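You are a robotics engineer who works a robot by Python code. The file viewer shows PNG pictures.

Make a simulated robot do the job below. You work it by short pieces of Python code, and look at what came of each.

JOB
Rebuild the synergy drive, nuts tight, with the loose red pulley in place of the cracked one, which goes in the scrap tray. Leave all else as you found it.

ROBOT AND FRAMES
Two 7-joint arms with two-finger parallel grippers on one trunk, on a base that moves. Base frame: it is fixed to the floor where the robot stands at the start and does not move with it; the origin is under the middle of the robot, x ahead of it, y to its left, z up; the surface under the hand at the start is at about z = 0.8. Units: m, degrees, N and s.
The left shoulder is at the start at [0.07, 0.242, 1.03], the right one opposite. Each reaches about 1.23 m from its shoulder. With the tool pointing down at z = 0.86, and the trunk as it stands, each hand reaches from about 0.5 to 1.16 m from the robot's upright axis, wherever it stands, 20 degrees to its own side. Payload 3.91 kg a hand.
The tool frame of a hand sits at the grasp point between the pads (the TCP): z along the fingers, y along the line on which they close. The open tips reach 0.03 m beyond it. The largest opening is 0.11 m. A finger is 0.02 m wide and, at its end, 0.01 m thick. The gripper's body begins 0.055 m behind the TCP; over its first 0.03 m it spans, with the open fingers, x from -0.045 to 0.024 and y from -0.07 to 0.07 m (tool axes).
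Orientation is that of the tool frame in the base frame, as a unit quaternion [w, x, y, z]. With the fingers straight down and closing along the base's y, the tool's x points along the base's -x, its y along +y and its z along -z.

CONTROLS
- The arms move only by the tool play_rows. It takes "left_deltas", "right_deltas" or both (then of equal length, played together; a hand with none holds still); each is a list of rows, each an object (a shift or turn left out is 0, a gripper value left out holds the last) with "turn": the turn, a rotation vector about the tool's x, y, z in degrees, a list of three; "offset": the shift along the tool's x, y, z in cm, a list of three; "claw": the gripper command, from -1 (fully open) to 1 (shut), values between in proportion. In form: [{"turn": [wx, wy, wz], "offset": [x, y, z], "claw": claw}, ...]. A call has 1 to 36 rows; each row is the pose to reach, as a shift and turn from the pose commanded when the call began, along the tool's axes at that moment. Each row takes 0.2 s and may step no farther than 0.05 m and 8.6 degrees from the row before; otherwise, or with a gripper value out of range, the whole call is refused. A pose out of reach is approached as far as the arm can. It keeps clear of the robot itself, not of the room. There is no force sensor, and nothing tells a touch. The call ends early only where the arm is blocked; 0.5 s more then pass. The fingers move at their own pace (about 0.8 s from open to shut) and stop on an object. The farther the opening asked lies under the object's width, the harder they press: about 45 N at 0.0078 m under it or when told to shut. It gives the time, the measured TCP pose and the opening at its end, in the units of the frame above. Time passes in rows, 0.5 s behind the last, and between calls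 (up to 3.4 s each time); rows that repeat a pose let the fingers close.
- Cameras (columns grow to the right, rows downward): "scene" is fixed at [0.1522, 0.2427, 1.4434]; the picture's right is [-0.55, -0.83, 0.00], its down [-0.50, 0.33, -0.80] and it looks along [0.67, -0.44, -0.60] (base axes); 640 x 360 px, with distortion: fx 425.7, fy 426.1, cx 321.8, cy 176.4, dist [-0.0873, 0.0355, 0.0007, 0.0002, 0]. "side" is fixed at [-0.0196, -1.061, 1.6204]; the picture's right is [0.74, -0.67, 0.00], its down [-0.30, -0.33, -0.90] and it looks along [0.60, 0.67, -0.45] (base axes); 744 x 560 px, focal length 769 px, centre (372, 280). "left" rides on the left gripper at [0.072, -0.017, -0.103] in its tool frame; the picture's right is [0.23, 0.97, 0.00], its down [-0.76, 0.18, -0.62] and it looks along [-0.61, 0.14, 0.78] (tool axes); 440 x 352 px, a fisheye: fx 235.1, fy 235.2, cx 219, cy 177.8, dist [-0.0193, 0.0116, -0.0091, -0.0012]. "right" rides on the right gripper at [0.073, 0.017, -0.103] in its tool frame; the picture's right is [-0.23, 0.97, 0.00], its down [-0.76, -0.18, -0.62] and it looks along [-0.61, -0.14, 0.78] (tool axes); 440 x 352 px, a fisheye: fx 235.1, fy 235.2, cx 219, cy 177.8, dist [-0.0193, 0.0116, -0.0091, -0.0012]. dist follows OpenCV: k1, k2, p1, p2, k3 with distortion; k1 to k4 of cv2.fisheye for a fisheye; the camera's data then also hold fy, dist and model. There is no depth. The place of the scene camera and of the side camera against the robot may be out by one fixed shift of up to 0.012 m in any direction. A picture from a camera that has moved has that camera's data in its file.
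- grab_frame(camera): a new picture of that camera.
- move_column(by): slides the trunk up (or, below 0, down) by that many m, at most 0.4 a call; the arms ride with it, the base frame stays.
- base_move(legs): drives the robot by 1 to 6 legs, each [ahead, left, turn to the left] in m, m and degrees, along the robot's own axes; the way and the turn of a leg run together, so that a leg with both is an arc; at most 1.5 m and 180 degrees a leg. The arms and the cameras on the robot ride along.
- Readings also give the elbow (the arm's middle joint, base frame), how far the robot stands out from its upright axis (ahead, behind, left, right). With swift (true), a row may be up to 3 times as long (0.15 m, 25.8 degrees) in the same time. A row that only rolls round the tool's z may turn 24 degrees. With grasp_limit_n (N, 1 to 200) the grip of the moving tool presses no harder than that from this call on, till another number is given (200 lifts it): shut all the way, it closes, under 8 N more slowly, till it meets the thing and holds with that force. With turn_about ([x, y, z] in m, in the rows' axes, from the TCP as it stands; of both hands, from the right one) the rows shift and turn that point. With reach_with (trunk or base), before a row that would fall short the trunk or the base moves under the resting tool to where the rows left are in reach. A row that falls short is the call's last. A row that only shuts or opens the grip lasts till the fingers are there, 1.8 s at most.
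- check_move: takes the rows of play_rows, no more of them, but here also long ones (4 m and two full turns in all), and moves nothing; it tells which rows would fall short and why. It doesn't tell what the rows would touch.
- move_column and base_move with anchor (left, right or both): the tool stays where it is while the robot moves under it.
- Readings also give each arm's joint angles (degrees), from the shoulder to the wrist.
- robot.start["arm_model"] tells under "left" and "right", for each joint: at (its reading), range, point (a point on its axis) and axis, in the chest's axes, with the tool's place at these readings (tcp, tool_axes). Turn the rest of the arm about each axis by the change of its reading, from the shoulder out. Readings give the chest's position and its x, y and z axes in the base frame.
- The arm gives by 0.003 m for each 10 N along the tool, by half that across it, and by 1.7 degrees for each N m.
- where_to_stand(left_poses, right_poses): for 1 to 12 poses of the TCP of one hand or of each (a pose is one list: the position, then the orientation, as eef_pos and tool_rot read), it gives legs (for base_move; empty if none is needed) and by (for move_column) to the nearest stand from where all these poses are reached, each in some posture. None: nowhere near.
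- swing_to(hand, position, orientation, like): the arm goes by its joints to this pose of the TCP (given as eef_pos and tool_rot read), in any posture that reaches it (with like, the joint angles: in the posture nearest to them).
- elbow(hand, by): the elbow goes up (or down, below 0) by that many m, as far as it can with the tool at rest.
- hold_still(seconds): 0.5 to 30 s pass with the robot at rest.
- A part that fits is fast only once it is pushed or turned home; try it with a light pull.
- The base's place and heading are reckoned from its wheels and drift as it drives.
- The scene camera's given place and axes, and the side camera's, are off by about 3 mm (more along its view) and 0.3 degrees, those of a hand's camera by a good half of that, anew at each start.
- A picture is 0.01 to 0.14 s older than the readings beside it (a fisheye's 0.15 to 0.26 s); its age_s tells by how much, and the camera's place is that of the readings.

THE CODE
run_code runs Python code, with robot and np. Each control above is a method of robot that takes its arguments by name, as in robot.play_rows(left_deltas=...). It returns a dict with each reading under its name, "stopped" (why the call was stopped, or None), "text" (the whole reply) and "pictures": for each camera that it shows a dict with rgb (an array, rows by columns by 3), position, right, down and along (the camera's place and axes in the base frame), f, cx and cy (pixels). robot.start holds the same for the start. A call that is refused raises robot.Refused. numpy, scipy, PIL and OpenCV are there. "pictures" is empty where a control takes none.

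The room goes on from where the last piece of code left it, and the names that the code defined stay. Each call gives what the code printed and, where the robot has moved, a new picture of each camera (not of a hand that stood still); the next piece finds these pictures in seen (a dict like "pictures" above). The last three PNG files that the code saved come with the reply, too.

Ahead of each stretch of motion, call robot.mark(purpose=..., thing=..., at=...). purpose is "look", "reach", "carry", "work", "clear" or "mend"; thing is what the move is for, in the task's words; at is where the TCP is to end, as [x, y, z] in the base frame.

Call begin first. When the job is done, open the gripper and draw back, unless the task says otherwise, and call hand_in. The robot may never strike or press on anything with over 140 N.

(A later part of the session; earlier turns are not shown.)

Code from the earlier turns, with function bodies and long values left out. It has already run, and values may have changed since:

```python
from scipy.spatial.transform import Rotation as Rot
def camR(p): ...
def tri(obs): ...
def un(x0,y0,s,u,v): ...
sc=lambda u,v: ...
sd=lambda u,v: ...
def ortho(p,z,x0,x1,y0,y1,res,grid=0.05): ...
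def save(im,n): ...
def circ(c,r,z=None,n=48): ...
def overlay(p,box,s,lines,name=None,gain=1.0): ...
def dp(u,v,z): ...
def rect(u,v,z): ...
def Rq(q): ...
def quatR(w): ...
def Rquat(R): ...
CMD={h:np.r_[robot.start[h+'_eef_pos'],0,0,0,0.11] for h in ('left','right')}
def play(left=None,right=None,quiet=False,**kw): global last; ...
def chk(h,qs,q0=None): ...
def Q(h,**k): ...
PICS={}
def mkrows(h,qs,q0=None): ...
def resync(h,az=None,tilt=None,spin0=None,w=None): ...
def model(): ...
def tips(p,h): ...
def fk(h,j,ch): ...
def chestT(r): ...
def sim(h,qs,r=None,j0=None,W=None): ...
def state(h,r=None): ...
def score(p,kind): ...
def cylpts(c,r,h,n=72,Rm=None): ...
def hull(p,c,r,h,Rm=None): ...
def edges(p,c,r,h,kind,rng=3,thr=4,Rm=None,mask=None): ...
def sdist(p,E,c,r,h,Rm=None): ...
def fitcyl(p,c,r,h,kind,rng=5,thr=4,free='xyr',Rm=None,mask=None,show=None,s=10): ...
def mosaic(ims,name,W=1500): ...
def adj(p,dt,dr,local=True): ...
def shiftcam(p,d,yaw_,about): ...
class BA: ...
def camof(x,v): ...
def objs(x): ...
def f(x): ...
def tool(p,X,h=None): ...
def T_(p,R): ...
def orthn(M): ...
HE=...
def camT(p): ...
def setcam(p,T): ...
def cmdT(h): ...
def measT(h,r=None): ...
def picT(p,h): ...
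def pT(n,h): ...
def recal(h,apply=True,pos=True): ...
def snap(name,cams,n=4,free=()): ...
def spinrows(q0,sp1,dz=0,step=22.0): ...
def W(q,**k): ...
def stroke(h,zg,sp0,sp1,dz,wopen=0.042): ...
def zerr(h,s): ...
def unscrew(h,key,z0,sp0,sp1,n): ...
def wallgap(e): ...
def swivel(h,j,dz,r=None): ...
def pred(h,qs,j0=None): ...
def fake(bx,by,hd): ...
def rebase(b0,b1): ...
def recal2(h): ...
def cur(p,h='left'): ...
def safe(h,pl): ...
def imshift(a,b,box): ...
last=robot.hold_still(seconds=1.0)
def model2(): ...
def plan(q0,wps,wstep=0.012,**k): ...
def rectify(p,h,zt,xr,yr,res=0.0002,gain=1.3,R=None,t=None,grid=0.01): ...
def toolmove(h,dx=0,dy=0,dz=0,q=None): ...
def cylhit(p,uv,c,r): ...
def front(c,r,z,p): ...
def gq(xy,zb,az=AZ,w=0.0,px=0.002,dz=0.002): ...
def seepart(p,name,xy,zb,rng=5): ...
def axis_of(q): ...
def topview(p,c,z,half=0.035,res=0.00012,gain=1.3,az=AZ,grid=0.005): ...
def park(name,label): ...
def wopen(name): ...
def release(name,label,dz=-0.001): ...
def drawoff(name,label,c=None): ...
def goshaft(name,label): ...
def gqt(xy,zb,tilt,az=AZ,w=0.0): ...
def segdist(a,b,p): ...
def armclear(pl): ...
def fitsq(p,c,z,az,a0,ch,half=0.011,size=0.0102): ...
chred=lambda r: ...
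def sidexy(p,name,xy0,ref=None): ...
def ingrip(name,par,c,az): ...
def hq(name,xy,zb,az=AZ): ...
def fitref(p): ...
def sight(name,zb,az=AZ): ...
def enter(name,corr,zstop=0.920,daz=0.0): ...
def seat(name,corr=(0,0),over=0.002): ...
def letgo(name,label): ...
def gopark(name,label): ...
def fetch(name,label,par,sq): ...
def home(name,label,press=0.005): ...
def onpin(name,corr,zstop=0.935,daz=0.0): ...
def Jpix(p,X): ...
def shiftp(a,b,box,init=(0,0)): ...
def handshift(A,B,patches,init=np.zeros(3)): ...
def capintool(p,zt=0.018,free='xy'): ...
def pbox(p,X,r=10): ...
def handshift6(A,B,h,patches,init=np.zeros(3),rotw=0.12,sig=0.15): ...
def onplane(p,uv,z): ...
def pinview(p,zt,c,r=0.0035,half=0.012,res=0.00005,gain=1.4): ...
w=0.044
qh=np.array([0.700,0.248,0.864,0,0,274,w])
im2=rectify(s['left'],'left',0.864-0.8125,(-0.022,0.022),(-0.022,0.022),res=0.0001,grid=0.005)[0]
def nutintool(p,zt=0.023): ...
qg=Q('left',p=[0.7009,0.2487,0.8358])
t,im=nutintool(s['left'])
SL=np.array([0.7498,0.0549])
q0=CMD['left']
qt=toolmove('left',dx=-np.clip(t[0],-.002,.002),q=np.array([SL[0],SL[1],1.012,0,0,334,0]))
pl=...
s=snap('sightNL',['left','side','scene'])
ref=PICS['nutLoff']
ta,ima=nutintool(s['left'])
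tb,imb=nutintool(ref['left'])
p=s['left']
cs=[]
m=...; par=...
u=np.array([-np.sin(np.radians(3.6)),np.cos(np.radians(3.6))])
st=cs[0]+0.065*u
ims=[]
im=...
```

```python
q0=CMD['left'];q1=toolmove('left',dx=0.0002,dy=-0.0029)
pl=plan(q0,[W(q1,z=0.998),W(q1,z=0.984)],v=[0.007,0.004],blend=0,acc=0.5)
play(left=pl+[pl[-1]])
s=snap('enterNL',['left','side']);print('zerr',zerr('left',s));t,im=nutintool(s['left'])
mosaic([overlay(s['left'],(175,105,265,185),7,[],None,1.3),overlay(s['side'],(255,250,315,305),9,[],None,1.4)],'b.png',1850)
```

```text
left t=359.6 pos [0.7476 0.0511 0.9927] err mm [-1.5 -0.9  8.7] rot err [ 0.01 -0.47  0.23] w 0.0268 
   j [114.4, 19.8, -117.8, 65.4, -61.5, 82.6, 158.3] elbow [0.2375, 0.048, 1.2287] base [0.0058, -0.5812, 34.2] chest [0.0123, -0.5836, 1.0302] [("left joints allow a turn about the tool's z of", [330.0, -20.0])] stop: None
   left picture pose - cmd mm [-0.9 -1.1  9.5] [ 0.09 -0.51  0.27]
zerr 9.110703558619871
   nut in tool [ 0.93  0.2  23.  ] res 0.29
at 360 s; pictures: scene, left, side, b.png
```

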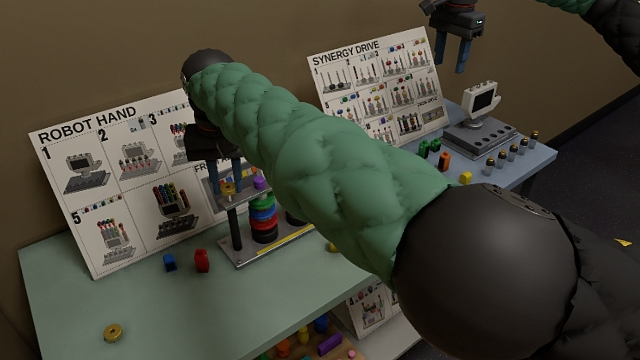

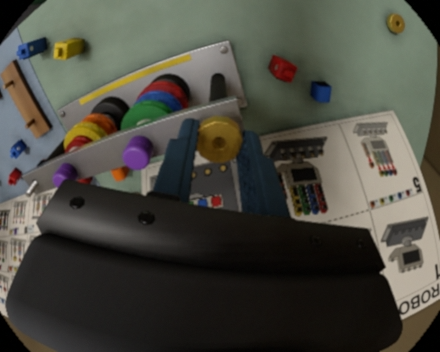

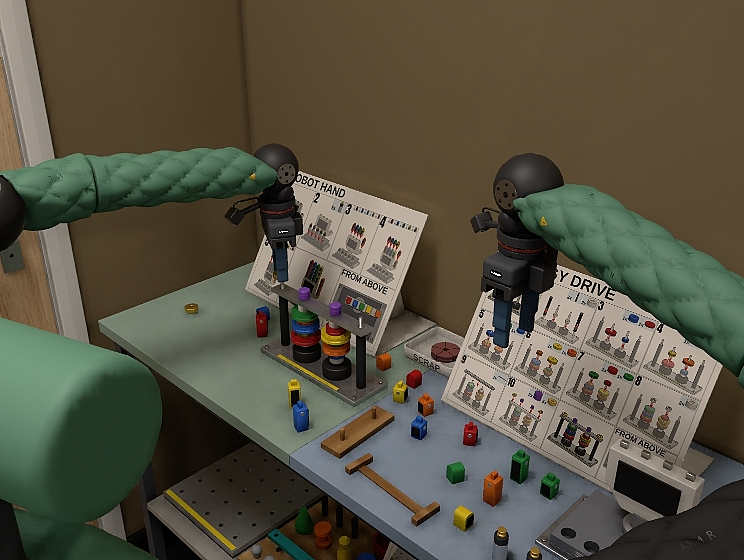

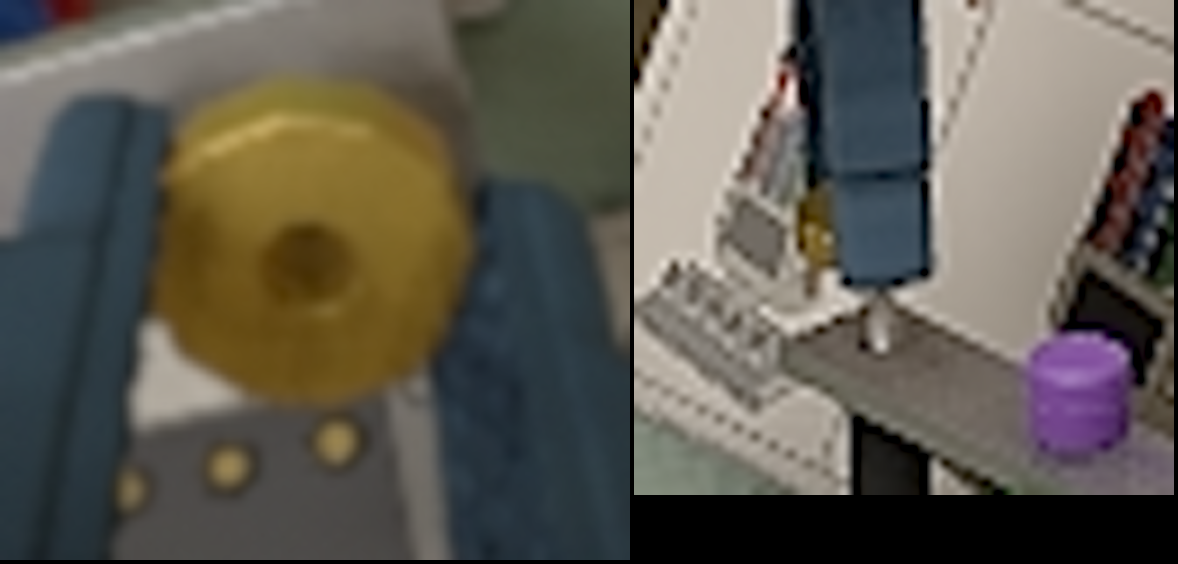

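```python
def studbycaps(p,side='L',zc=0.9585,show=False,use_meas=False):
    cs=[];ims=[]
    dz=(p['pic_T'][2,3]+p['left_meas'][2,3])/2-p['left_p'][2]
    for c in ([0.7531,-0.0115],[0.758,-0.098]):
        try:
            par,E,m,im=fitcyl(p,[c[0],c[1],zc-dz],0.0102,0.0165,'purple',rng=7,free='xy',show=True);cs.append(par[:2]);ims.append(im);print('   cap',par[:3],len(E),round(m,2))
        except Exception as e: cs.append(None)
    u=np.array([-np.sin(np.radians(3.2)),np.cos(np.radians(3.2))]);st=cs[0]+0.0652*u if side=='L' else cs[1]-0.0652*u
    if cs[0] is not None and cs[1] is not None: d=cs[0]-cs[1];print('   caps: distance %.4f yaw %.2f'%(np.linalg.norm(d),np.degrees(np.arctan2(-d[0],d[1]))))
    t=tool(p,np.r_[st,0.96-dz]);print('   stud by cap',st,'in tool',np.round(t*1000,2),'dz',round(dz*1000,1));return t,ims
for k in ('sightNL','enterNL'):
    t,ims=studbycaps(PICS[k]['left'])
for k in ('nutL0','nutL1','nutL2','nutL3','nutL4','nutL5','nutL_1314','nutL_1644','nutLoff','nutR0','nutR1','nutR_660','nutR_990','nutR_1320','nutR_1650','nutRoff'):
    p=PICS[k]['left'];print(k,np.round(p['left_cmd'],4),p['left_w'],list(PICS[k]), 'pic-cmd',np.round((p['pic_T'][:3,3]-p['left_p'])*1000,1) if 'pic_T' in p else '')
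mosaic([overlay(PICS[k]['side'],(266,258,298,298),14,[],None,1.4) for k in ('sightNL','enterNL','nutL0','nutL_1644') if 'side' in PICS[k]],'a.png',1900)
mosaic([overlay(PICS[k]['left'],(165,95,275,215),4,[],None,1.3) for k in ('nutL_1314','nutL_1644','nutR_1320','nutR_1650')],'b.png',1900)
```

```text
cap [ 0.7516 -0.0118  0.9595] 55 0.11
   cap [ 0.756  -0.0976  0.9595] 40 0.11
   caps: distance 0.0860 yaw 2.94
   stud by cap [0.748  0.0533] in tool [ 1.79 -2.22 50.98] dz -1.0
   cap [ 0.7524 -0.0121  0.9494] 58 0.19
   cap [ 0.757  -0.098   0.9494] 29 0.16
   caps: distance 0.0860 yaw 3.05
   stud by cap [0.7488 0.053 ] in tool [ 0.74  0.75 33.11] dz 9.1
nutL0 [  0.7492   0.0548   0.9745   0.       0.     -12.       0.042 ] 0.0421 ['left', 'side'] pic-cmd 
nutL1 [  0.7492   0.0551   0.9738   0.       0.     108.       0.    ] 0.0269 ['left', 'side'] pic-cmd [0.6 0.4 0.7]
nutL2 [  0.7492   0.0551   0.9758   0.       0.     312.       0.    ] 0.0268 ['left', 'side'] pic-cmd [ 0.2  1.2 -1. ]
nutL3 [  0.7492   0.0551   0.9798   0.       0.     312.       0.    ] 0.0268 ['left', 'side'] pic-cmd [ 0.1  1.1 -3.5]
nutL4 [  0.7492   0.0551   0.9802   0.       0.     314.       0.    ] 0.0268 ['left', 'side'] pic-cmd [-0.1  0.4 -3.5]
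nutL5 [  0.7492   0.0551   0.9812   0.       0.     314.       0.    ] 0.0268 ['left', 'side'] pic-cmd [ 0.4  0.1 -4.8]
nutL_1314 [  0.7492   0.0551   0.9827   0.       0.     314.       0.    ] 0.0269 ['left'] pic-cmd [ 0.1  1.1 -4.8]
nutL_1644 [  0.7492   0.0551   0.9839   0.       0.     314.       0.    ] 0.0268 ['left'] pic-cmd [0.5 0.  0.4]
nutLoff [  0.7492   0.0551   1.012    0.       0.     314.       0.    ] 0.0268 ['left', 'side'] pic-cmd [-1.6  1.   1.1]
nutR0 [  0.7628  -0.1629   0.9742   0.       0.     -12.       0.042 ] 0.0423 ['left'] pic-cmd [ 0.5 -1.1 -0.3]
nutR1 [  0.7619  -0.163    0.9772   0.       0.     318.       0.    ] 0.0272 ['left', 'side'] pic-cmd [ 0.6 -1.3 -1.3]
nutR_660 [  0.7619  -0.163    0.9808   0.       0.     318.       0.    ] 0.0271 ['left'] pic-cmd [ 0.5 -0.4 -3.2]
nutR_990 [  0.7619  -0.163    0.982    0.       0.     318.       0.    ] 0.0271 ['left'] pic-cmd [ 0.3 -1.2 -4.5]
nutR_1320 [  0.7619  -0.163    0.9831   0.       0.     318.       0.    ] 0.0272 ['left'] pic-cmd [ 1.4 -0.5 -3.9]
nutR_1650 [  0.7619  -0.163    0.9843   0.       0.     318.       0.    ] 0.0272 ['left'] pic-cmd [ 0.5 -1.8 -0.8]
nutRoff [  0.7619  -0.163    1.002    0.       0.     318.       0.    ] 0.0272 ['left', 'side'] pic-cmd [ 0.2 -1.5 -1.4]
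at 360 s; pictures: a.png, b.png
```

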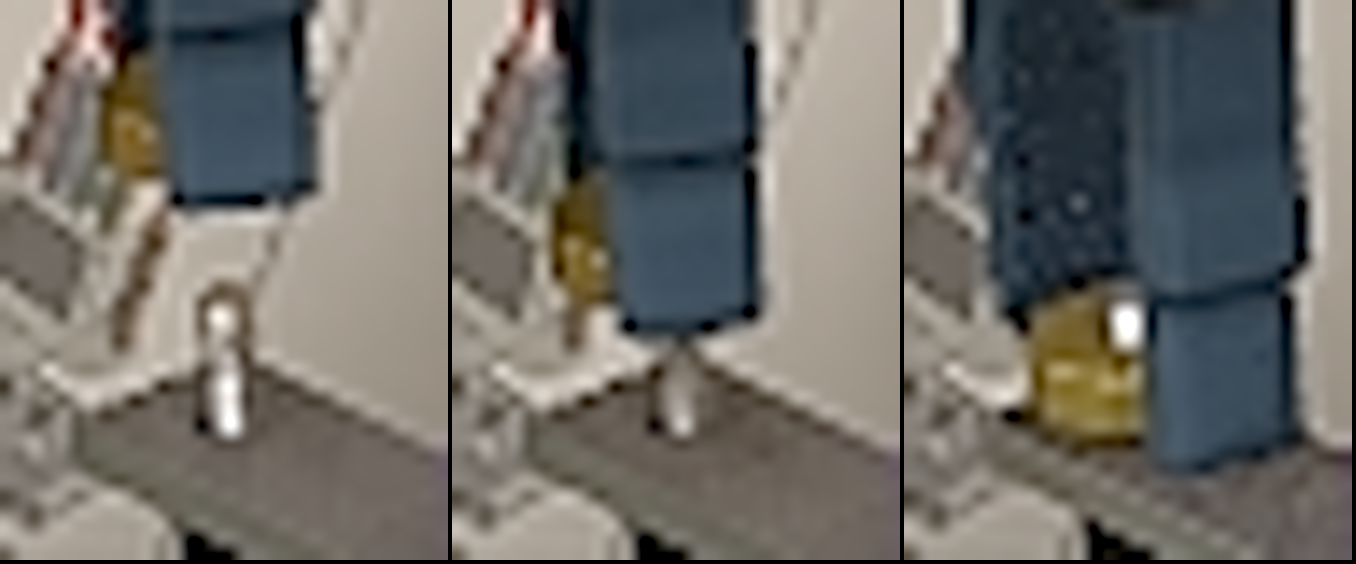

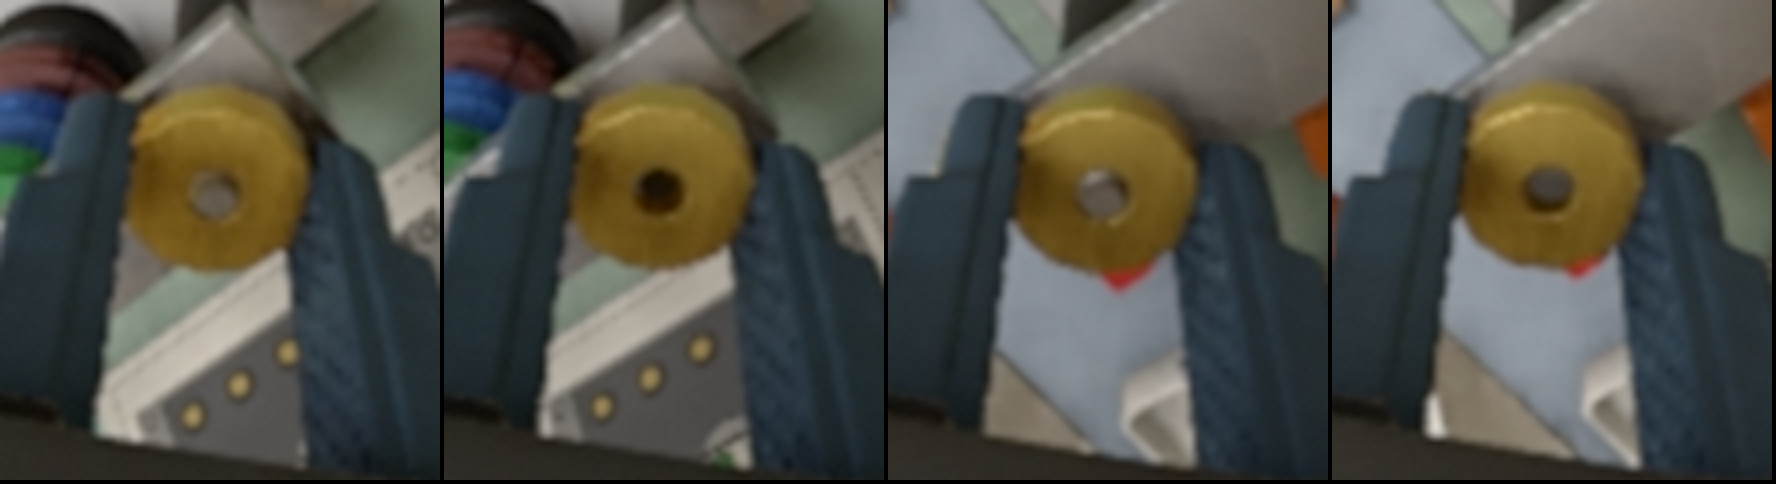

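```python
for k in ('grip2NL','sightNL','enterNL','nutL_1314','nutL_1644','nutLoff','nutR_1650','nutRoff'):
    p=PICS[k]['left'];c=p['left_p']+p['left_R']@[0,0,0.023]
    par,E,m,im=fitcyl(p,c,0.0143,0.010,'brass',rng=5,free='xyr');print(k,np.round(tool(p,par[:3])*1000,2),'r %.2f'%(par[3]*1000),round(m,2))
st=PICS['start']['side']
par0,E,m,im0=fitcyl(st,[0.7465,0.0545,0.949],0.0143,0.010,'brass',rng=4,free='xz',show=True);print('tight nut by side',par0,m)
ims=[im0]
now=snap('nowNL',['side','scene','left'],n=8)
for p,dz in ((PICS['hov2NL']['side'],None),(now['side'],0.018),(PICS['sightNL']['side'],0.036),(PICS['nutLoff']['side'],0.038)):
    L=[np.array([par0[:3]+[0,0,z] for z in (-0.012,0.05)])]+[(circ(par0[:3]+[0,0,z],0.0035),(255,0,255)) for z in (-0.010,0.006)]
    if dz: L+=[circ(par0[:3]+[0,0,dz],0.0143),circ(par0[:3]+[0,0,dz-0.01],0.0143)]
    ims.append(overlay(p,(268,258,296,296),14,L,None,1.4))
mosaic(ims,'a.png',2100)
mosaic([overlay(p,(210,160,250,215),12,[],None,1.6) for p in (now['scene'],PICS['sightNL']['scene'],PICS['start']['scene'],PICS['B6']['scene'])],'b.png',2100)
```

```text
grip2NL [ 0.78  0.   23.  ] r 14.23 0.27
sightNL [ 0.86  0.3  23.  ] r 14.18 0.31
enterNL [ 0.93  0.19 23.  ] r 14.28 0.3
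nutL_1314 [ 0.56 -0.59 23.  ] r 14.26 0.29
nutL_1644 [ 1.1  -0.57 23.  ] r 14.19 0.3
nutLoff [ 1.11 -0.37 23.  ] r 14.08 0.31
nutR_1650 [ 1.26  0.2  23.  ] r 14.19 0.3
nutRoff [ 1.27  0.2  23.  ] r 14.11 0.2
tight nut by side [0.7481 0.0545 0.9507 0.0143 0.01  ] 0.30684934574452427
   left picture pose - cmd mm [-0.9 -1.1  9.5] [ 0.09 -0.51  0.27]
at 360 s; pictures: b.png
```

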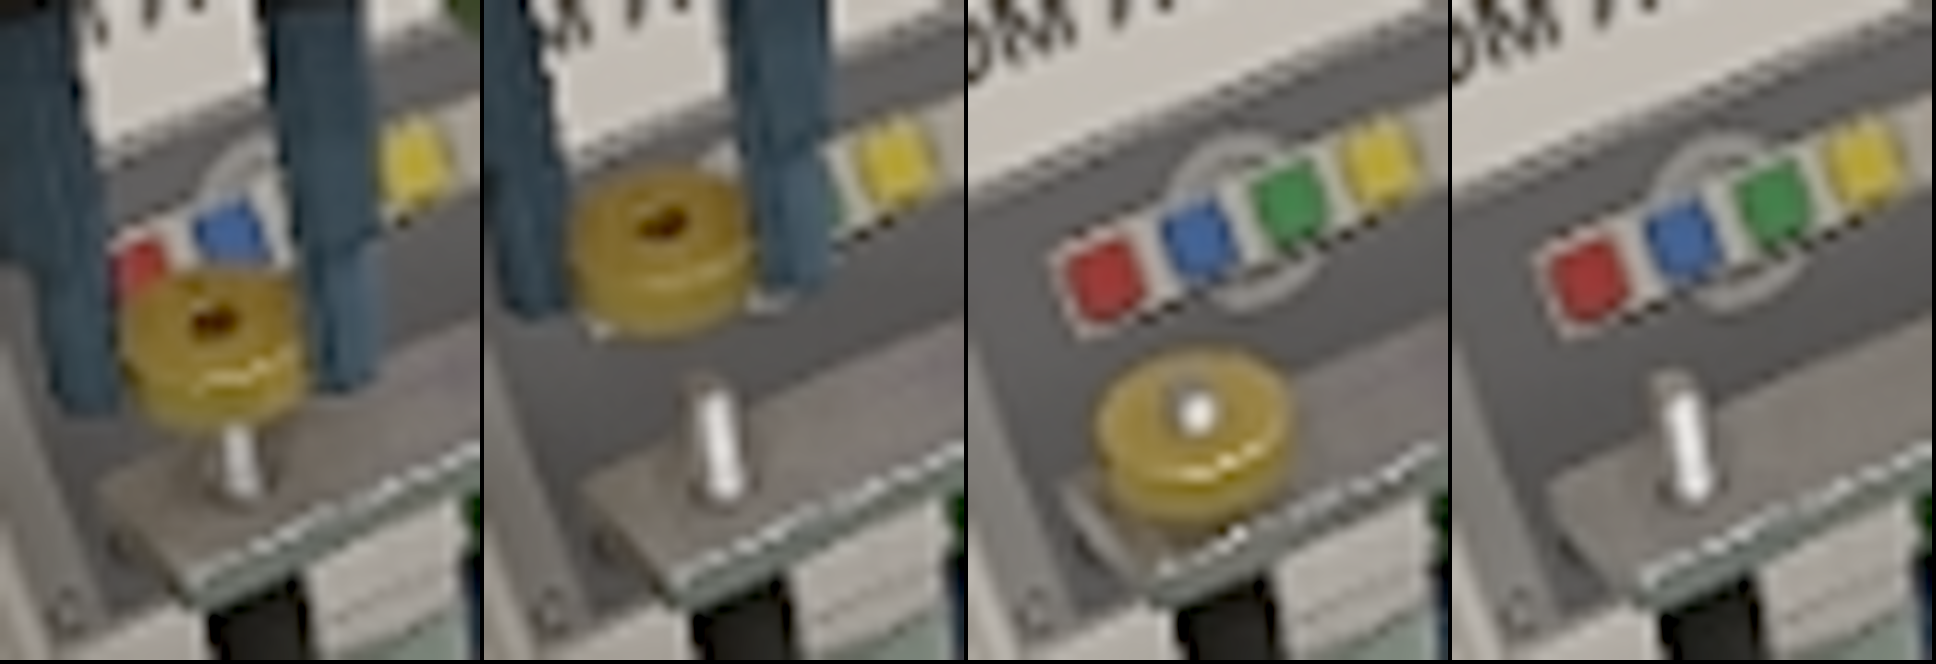

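```python
sc0=PICS['start']['scene']
pa0,E,m,im0=fitcyl(sc0,[0.7481,0.0545,0.9507],0.0143,0.010,'brass',rng=4,free='yz',show=True);print('tight nut by scene',pa0,m)
ims=[im0]
for p,dz in ((now['scene'],0.018),(PICS['sightNL']['scene'],0.036)):
    pa,E,m,im=fitcyl(p,pa0[:3]+[0,0,dz],0.0143,0.010,'brass',rng=3,free='yz',show=True);print(np.round((pa-pa0)[:3]*1000,2),m);ims.append(im)
mosaic(ims,'b.png',1500)
ims=[]
for p,dz in ((PICS['hov2NL']['side'],None),(now['side'],0.018),(PICS['sightNL']['side'],0.036),(PICS['nutLoff']['side'],0.038)):
    L=[np.array([par0[:3]+[0,0,z] for z in (-0.012,0.05)])]+[(circ(par0[:3]+[0,0,z],0.0035),(255,0,255)) for z in (-0.010,0.006)]
    if dz: L+=[circ(par0[:3]+[0,0,dz],0.0143),circ(par0[:3]+[0,0,dz-0.01],0.0143)]
    ims.append(overlay(p,(268,258,296,296),14,L,None,1.4))
mosaic(ims,'a.png',1600)
print(Jpix(sc0,pa0[:3]),Jpix(st,par0[:3]))
```

```text
tight nut by scene [0.7481 0.0527 0.9563 0.0143 0.01  ] 0.19150202358820323
[ 0.    0.14 17.29] 0.39628742559084884
[ 0.    1.93 35.79] 0.35391330881405736
[[-0.2204 -0.5059 -0.0723]
 [-0.2881  0.1902 -0.4267]] [[ 0.417  -0.3031 -0.0268]
 [-0.1532 -0.1701 -0.4588]]
at 360 s; pictures: b.png, a.png
```

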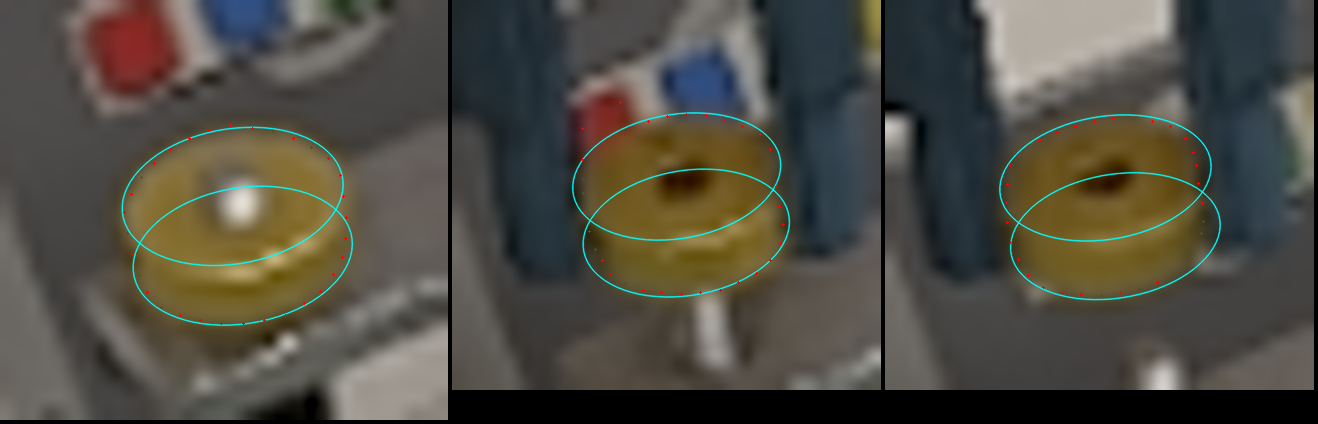

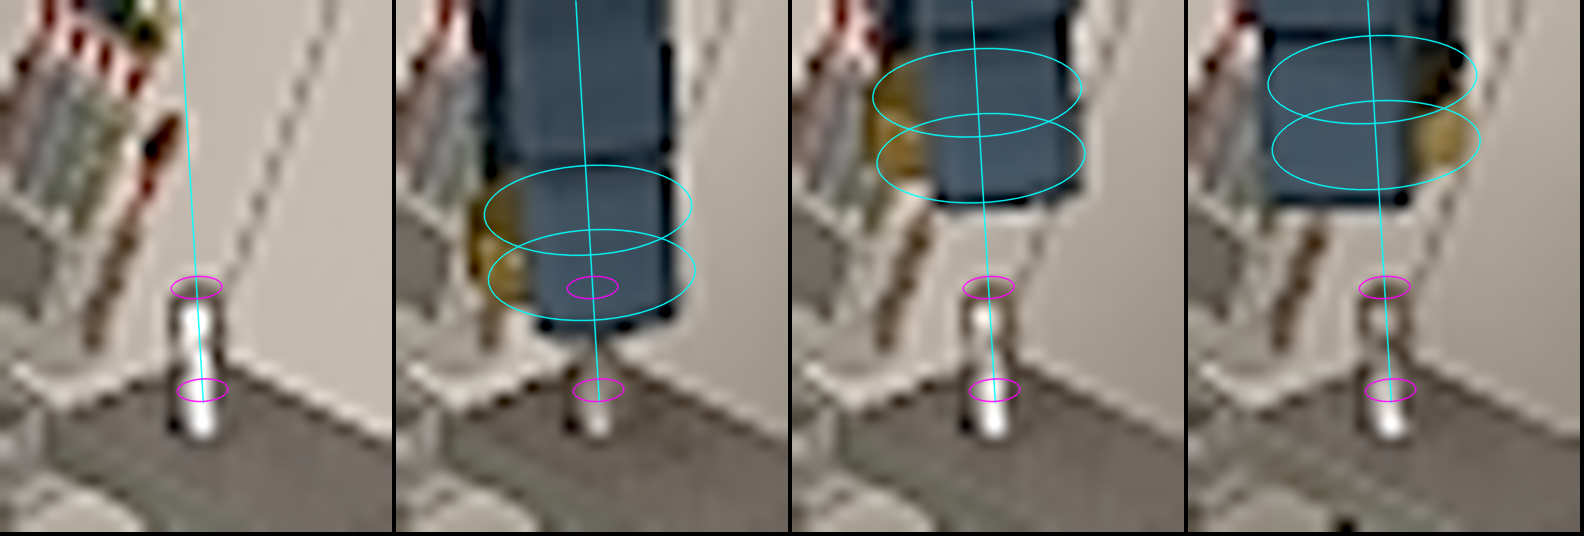

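```python
def recam(p):
    T=np.eye(4);T[:3,:3]=p['left_R'];T[:3,3]=p['left_p'];q=setcam(dict(p),T@HE['left']);return q
res={}
for k in ('nutL1','nutL2','nutL3','nutL4','nutL5','nutL_1314','nutL_1644','nutLoff','sightNL','enterNL'):
    p=recam(PICS[k]['left']);dz=p['pic_T'][2,3]-p['left_p'][2]
    c=p['left_p']+p['left_R']@[0,0,0.023]
    n=fitcyl(p,c,0.0143,0.010,'brass',rng=5,free='xy')[0]
    try:
        a,E,m,im=fitcyl(p,[0.7525,-0.011,0.9585-dz],0.0102,0.0165,'purple',rng=6,free='xy',show=True)
        print(k,'spin',p['left_cmd'][5],'nut - cap mm',np.round((n-a)[:2]*1000,2),len(E),round(m,2));res[k]=im
    except Exception as e: print(k,'no cap')
mosaic([overlay(recam(PICS[k]['left']),(0,0,440,260),1.5 and 2,[],None,1.3) for k in ('nutL_1644','enterNL')],'a.png',1800)
mosaic([overlay(PICS[k]['side'],(266,258,298,298),14,[],None,1.4) for k in ('nutL2','nutL4','nutL5','enterNL')],'b.png',1900)
```

```text
nutL1 spin 108.0 nut - cap mm [-11.54  64.87] 86 0.22
nutL2 spin 312.0 nut - cap mm [-3.41 63.89] 24 0.1
nutL3 spin 312.0 nut - cap mm [-2.65 64.93] 25 0.09
nutL4 spin 314.0 nut - cap mm [-8.7  63.81] 20 0.05
nutL5 spin 314.0 nut - cap mm [-5.07 63.4 ] 26 0.15
nutL_1314 spin 314.0 nut - cap mm [ 1.02 69.96] 29 0.54
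nutL_1644 spin 314.0 nut - cap mm [-5.   65.06] 33 0.2
nutLoff spin 314.0 nut - cap mm [-4.24 68.48] 40 0.11
sightNL spin 334.0 nut - cap mm [-1.74 67.02] 55 0.11
enterNL spin 334.0 nut - cap mm [-4.27 64.92] 58 0.11
at 360 s; pictures: a.png, b.png
```

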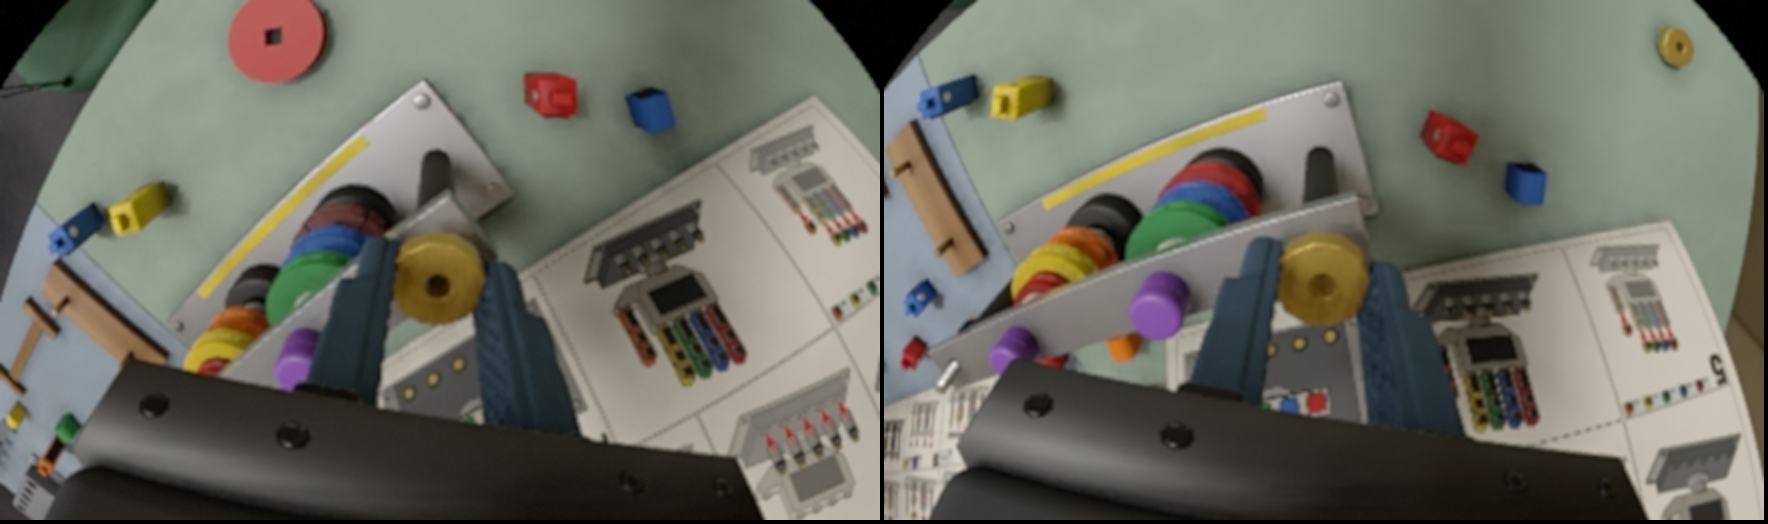

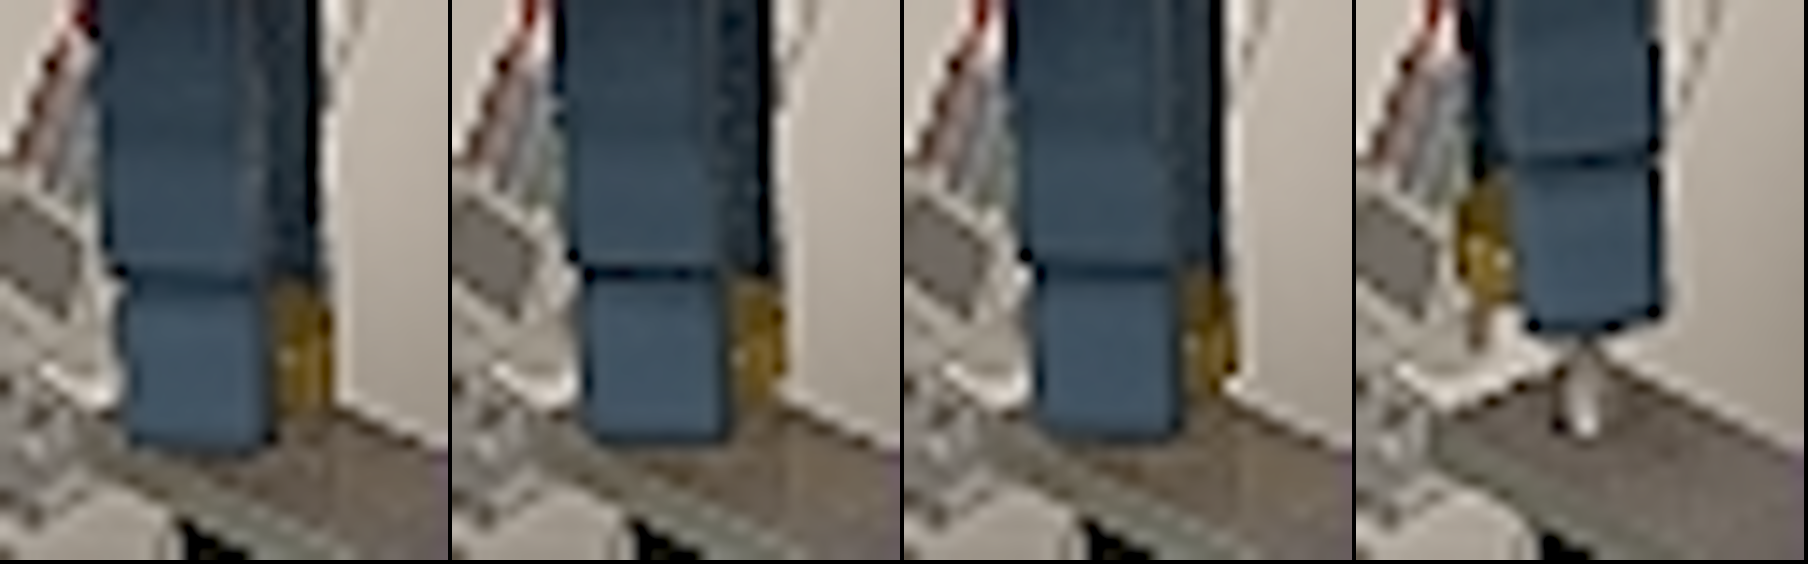

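```python
q0=CMD['left'];q1=toolmove('left',dx=0.0,dy=0.0008)
robot.mark(purpose='mend',thing='first nut, stopped on the tip of the left stud',at=[q1[0],q1[1],0.984])
rows=[W(q0,z=0.989),W(q1,z=0.9935),W(q1,z=0.9945),W(q1,z=0.9925),W(q1,z=0.9905),W(q1,z=0.9885),W(q1,z=0.988)]
play(left=rows)
s=snap('enter2NL',['left','side','scene']);print('zerr',zerr('left',s));t,im=nutintool(s['left']);studbycaps(s['left'])
mosaic([overlay(s['left'],(175,105,265,185),7,[],None,1.3),overlay(s['side'],(266,258,298,298),14,[],None,1.4),overlay(s['scene'],(210,160,250,215),12,[],None,1.6)],'b.png',1850)
```

```text
left t=361.5 pos [0.7505 0.0505 0.9896] err mm [ 1.  -2.2  1.6] rot err [-0.16 -0.2   0.23] w 0.0267 
   j [114.2, 19.8, -117.8, 65.4, -61.5, 82.6, 158.3] elbow [0.237, 0.0519, 1.227] base [0.0058, -0.5812, 34.2] chest [0.0155, -0.582, 1.03] [("left joints allow a turn about the tool's z of", [330.0, -20.0])] stop: None
   left picture pose - cmd mm [ 1.  -0.3  1.4] [-0.11 -0.26  0.09]
zerr 1.482491672281927
   nut in tool [ 0.77  0.23 23.  ] res 0.30
   cap [ 0.7516 -0.0124  0.957 ] 59 0.2
   cap [ 0.7559 -0.0983  0.957 ] 30 0.09
   caps: distance 0.0861 yaw 2.86
   stud by cap [0.748  0.0527] in tool [ 1.33 -0.65 29.48] dz 1.5
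at 361 s; pictures: scene, left, side, b.png
```

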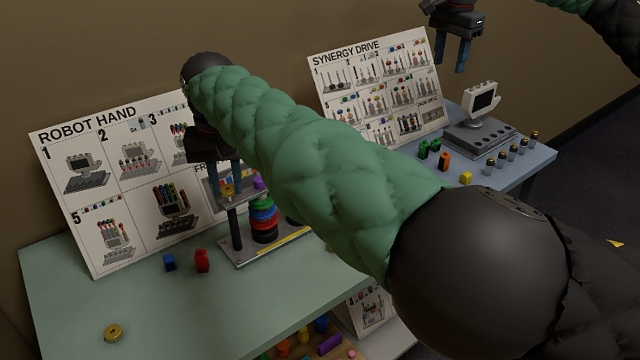

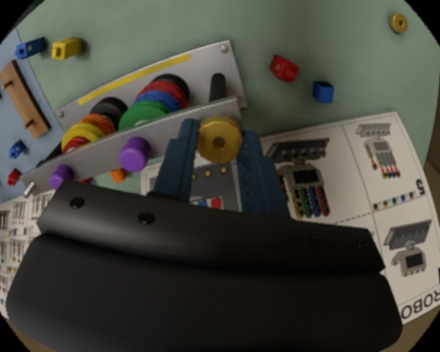

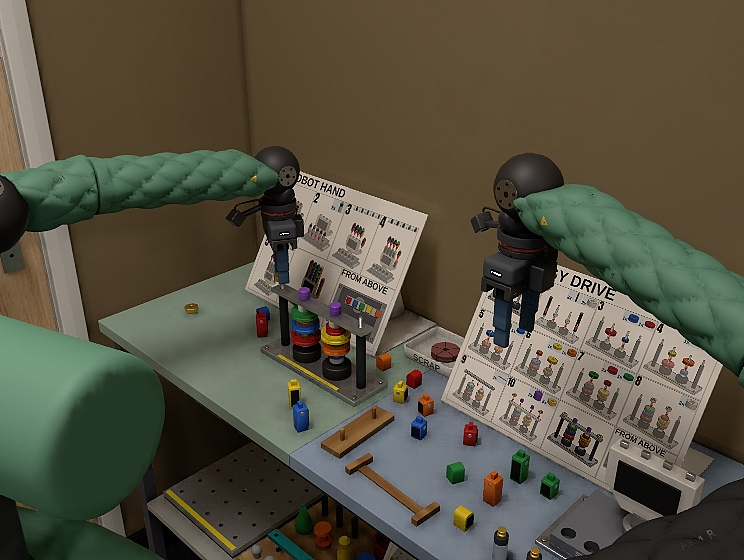

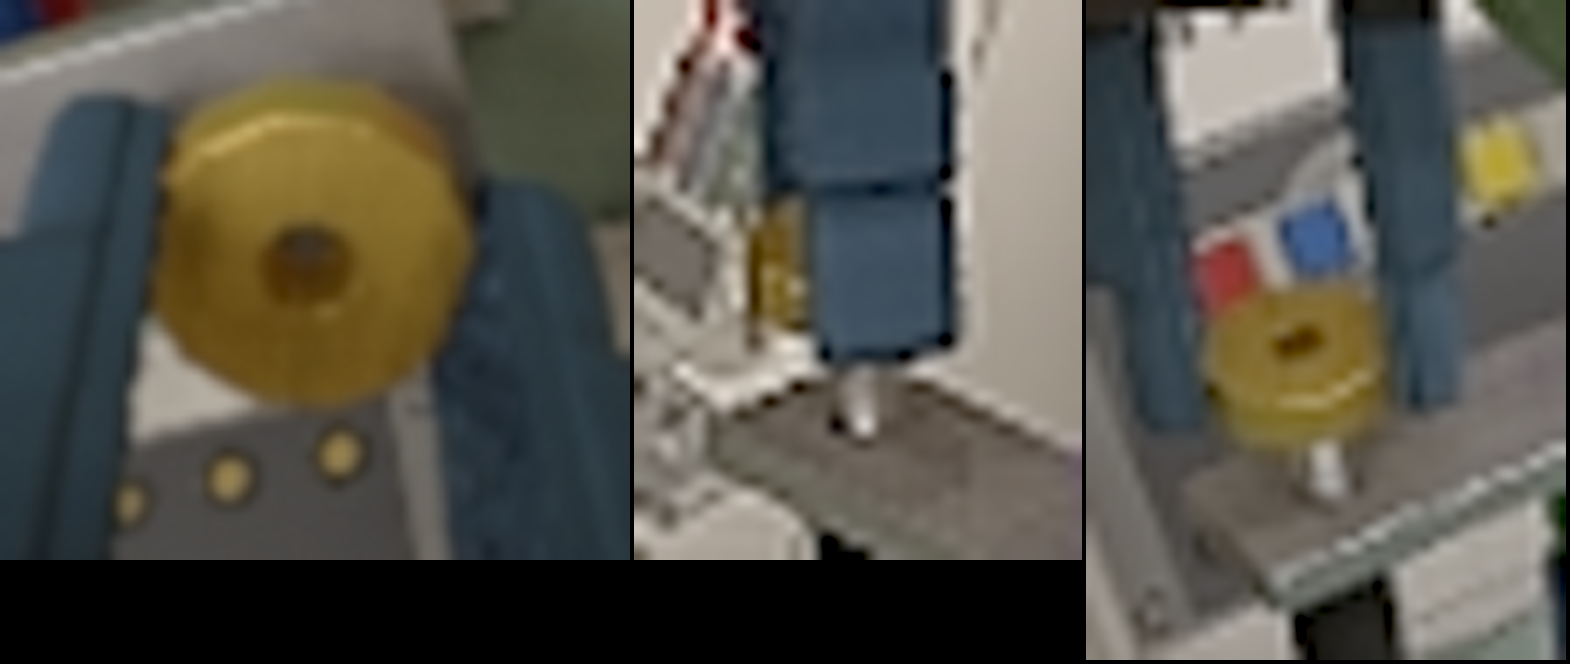

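```python
def about(rows,S,e):
    out=[]
    for q in rows:
        q=np.array(q,float);q[:2]=S-(Rq(q)@[e,0,0])[:2];out.append(q)
    return out
def nutlook(name,cams=('left','side')):
    s=snap(name,list(cams));ez=zerr('left',s);p=s['left']
    rz=np.mean([np.degrees(Rot.from_matrix(T[:3,:3]@p['left_R'].T).as_rotvec())[2] for T in (p['pic_T'],p['left_meas'])])
    exy=500*((p['pic_T'][:2,3]+p['left_meas'][:2,3])-2*p['left_p'][:2])
    print('   TCP z %.4f (err %.1f) xy err'%(CMD['left'][2]+ez/1000,ez),np.round(exy,1),'lag about z %.2f'%rz,'w',last['left_gripper_width']);t,im=nutintool(p);return s,ez,rz,t
SL=np.array([0.7484,0.0528])
robot.mark(purpose='work',thing='first nut, screw it down on the left stud',at=[SL[0],SL[1],0.973])
q0=CMD['left'];q1=about([W(q0,z=0.9765)],SL,0.0008)[0]
play(left=plan(q0,[q1],v=0.004,acc=0.5),quiet=True)
s,ez,rz,t=nutlook('threadNL')
mosaic([overlay(s['left'],(175,105,265,185),7,[],None,1.3),overlay(s['side'],(266,258,298,298),14,[],None,1.4)],'a.png',1850)
assert ez<5.5
play(left=about(spinrows(q1,10,dz=-0.0011,step=23.5),SL,0.0008))
s,ez,rz,t=nutlook('NL_1',('left','side','scene'))
mosaic([overlay(s['left'],(175,105,265,185),7,[],None,1.3),overlay(s['side'],(266,258,298,298),14,[],None,1.4),overlay(s['scene'],(210,160,250,215),12,[],None,1.6)],'b.png',1850)
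```

```text
left picture pose - cmd mm [ 0.3 -0.7  2.4] [-0.03 -0.55  0.21]
   TCP z 0.9786 (err 2.1) xy err [ 1.  -0.8] lag about z 0.22 w 0.0267
   nut in tool [ 0.83  0.15 23.  ] res 0.29
left t=366.2 pos [0.7496 0.0516 0.9763] err mm [ 0.4 -1.3  0.9] rot err [-0.07 -0.47  0.44] w 0.0267 
   j [101.7, 23.2, -94.3, 65.9, -80.6, 93.8, -161.1] elbow [0.2362, 0.084, 1.1302] base [0.0058, -0.5812, 34.2] chest [0.0154, -0.5834, 1.0297] [("left joints allow a turn about the tool's z of", [10.0, -340.0])] stop: None
   left picture pose - cmd mm [ 2.5 -1.   1.7] [-0.07 -0.31  0.48]
   TCP z 0.9767 (err 1.3) xy err [ 1.5 -1.2] lag about z 0.46 w 0.0267
   nut in tool [ 0.5   0.26 23.  ] res 0.29
at 366 s; pictures: scene, left, side, a.png, b.png
```

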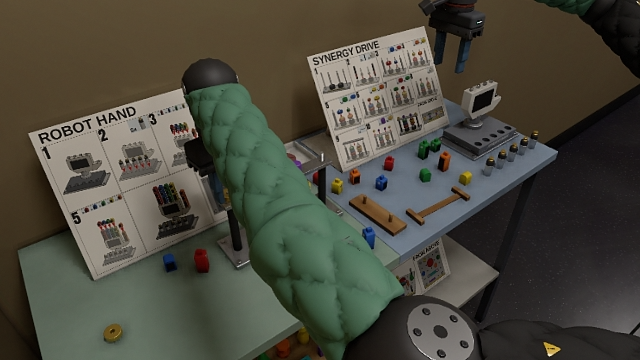

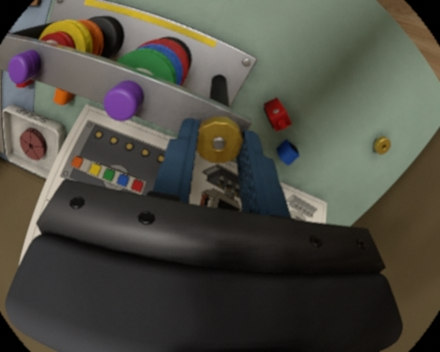

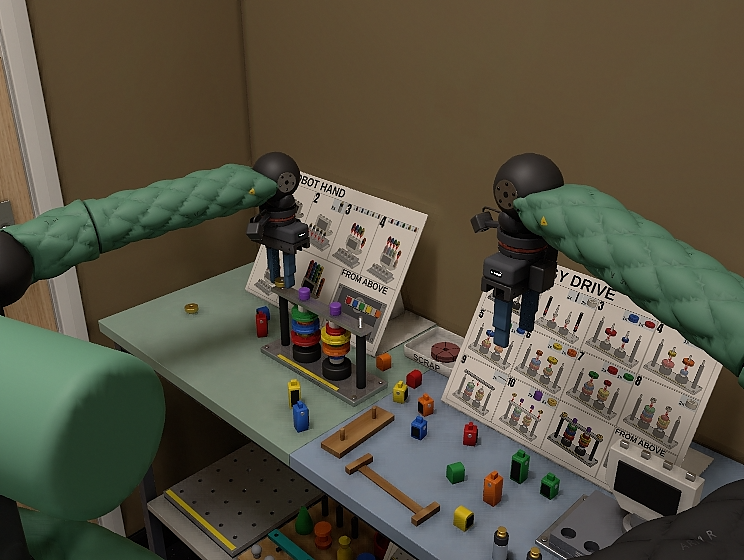

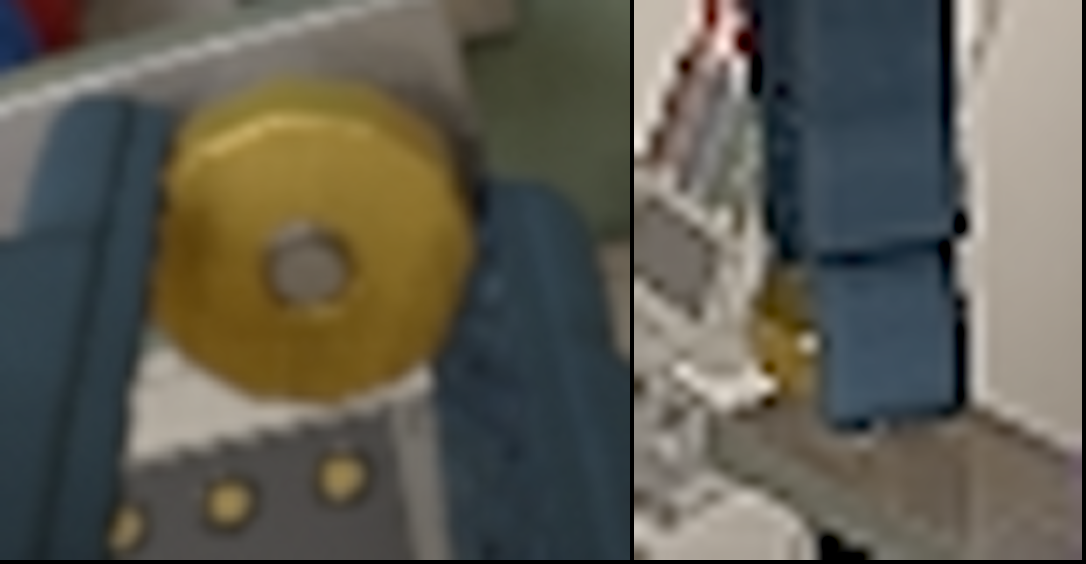

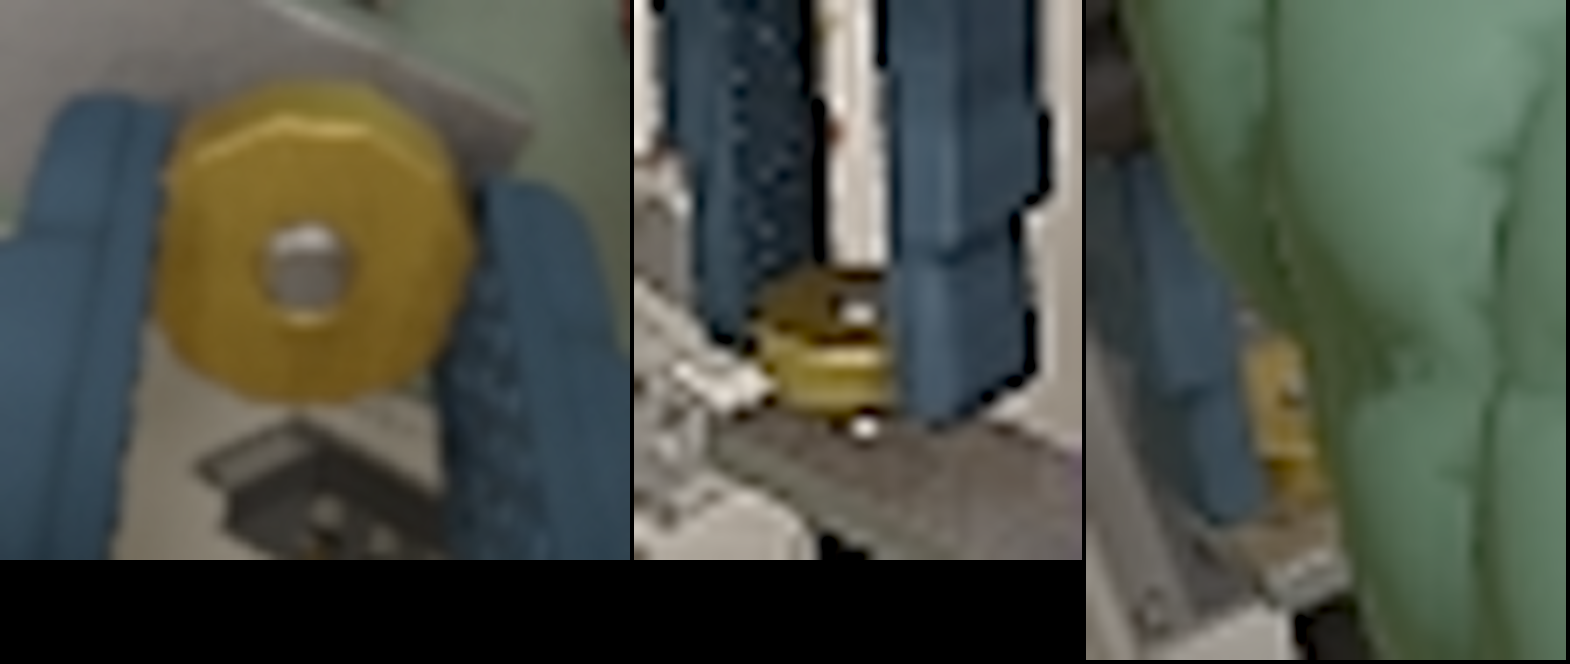

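```python
def screw(S,zg,sp0,sp1,dz=-0.0016,e=0.0,wopen=0.040):
    q=Q('left',z=zg);q[:2]=S-(Rq(q)@[e,0,0])[:2];rows=[W(q,w=wopen)]
    rows+=about(spinrows(rows[-1],sp0,step=23.5),S,e);rows.append(W(rows[-1],w=0))
    rows+=about(spinrows(rows[-1],sp1,dz=dz,step=23.5),S,e);return rows
SL=np.array([0.7489,0.0528])
ims=[]
for i,zg in enumerate((0.9772,0.976)):
    play(left=screw(SL,zg,340,10))
    s,ez,rz,t=nutlook('NL_%d'%(i+2))
    ims+=[overlay(s['left'],(175,105,265,185),6,[],None,1.3),overlay(s['side'],(266,262,298,298),13,[],None,1.4)]
    if abs(rz)>1.5 or ez>3: break
ims+=[overlay(PICS['nutL0']['left'],(175,105,265,185),6,[],None,1.3),overlay(PICS['nutL0']['side'],(266,262,298,298),13,[],None,1.4)]
mosaic(ims,'b.png',1000)
```

```text
left t=374.1 pos [0.7513 0.0516 0.9762] err mm [ 2.4 -1.2  0.6] rot err [-0.19 -0.48  0.1 ] w 0.0267 
   j [101.5, 23.4, -94.3, 66.3, -80.7, 93.4, -161.3] elbow [0.2391, 0.0836, 1.1295] base [0.0058, -0.5812, 34.2] chest [0.0152, -0.5815, 1.0311] [("left joints allow a turn about the tool's z of", [10.0, -340.0])] stop: None
   left picture pose - cmd mm [0.4 0.1 0.3] [-0.21 -0.38  0.11]
   TCP z 0.9761 (err 0.5) xy err [ 1.4 -0.5] lag about z 0.11 w 0.0267
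   nut in tool [-1.2   0.46 23.  ] res 0.38
left t=382.2 pos [0.7507 0.0515 0.9737] err mm [ 1.8 -1.3 -0.7] rot err [-0.05 -0.7  -0.13] w 0.0267 
   j [101.3, 23.5, -94.2, 66.5, -81.1, 93.2, -161.4] elbow [0.2422, 0.0854, 1.1321] base [0.0058, -0.5812, 34.2] chest [0.0157, -0.5814, 1.0313] [("left joints allow a turn about the tool's z of", [10.0, -340.0])] stop: None
   left picture pose - cmd mm [ 1.6 -1.  -0.2] [-0.05 -0.64 -0.09]
   TCP z 0.9740 (err -0.4) xy err [ 1.7 -1.1] lag about z -0.11 w 0.0267
   nut in tool [-0.39  0.54 23.  ] res 0.40
at 382 s; pictures: scene, left, side, b.png
```

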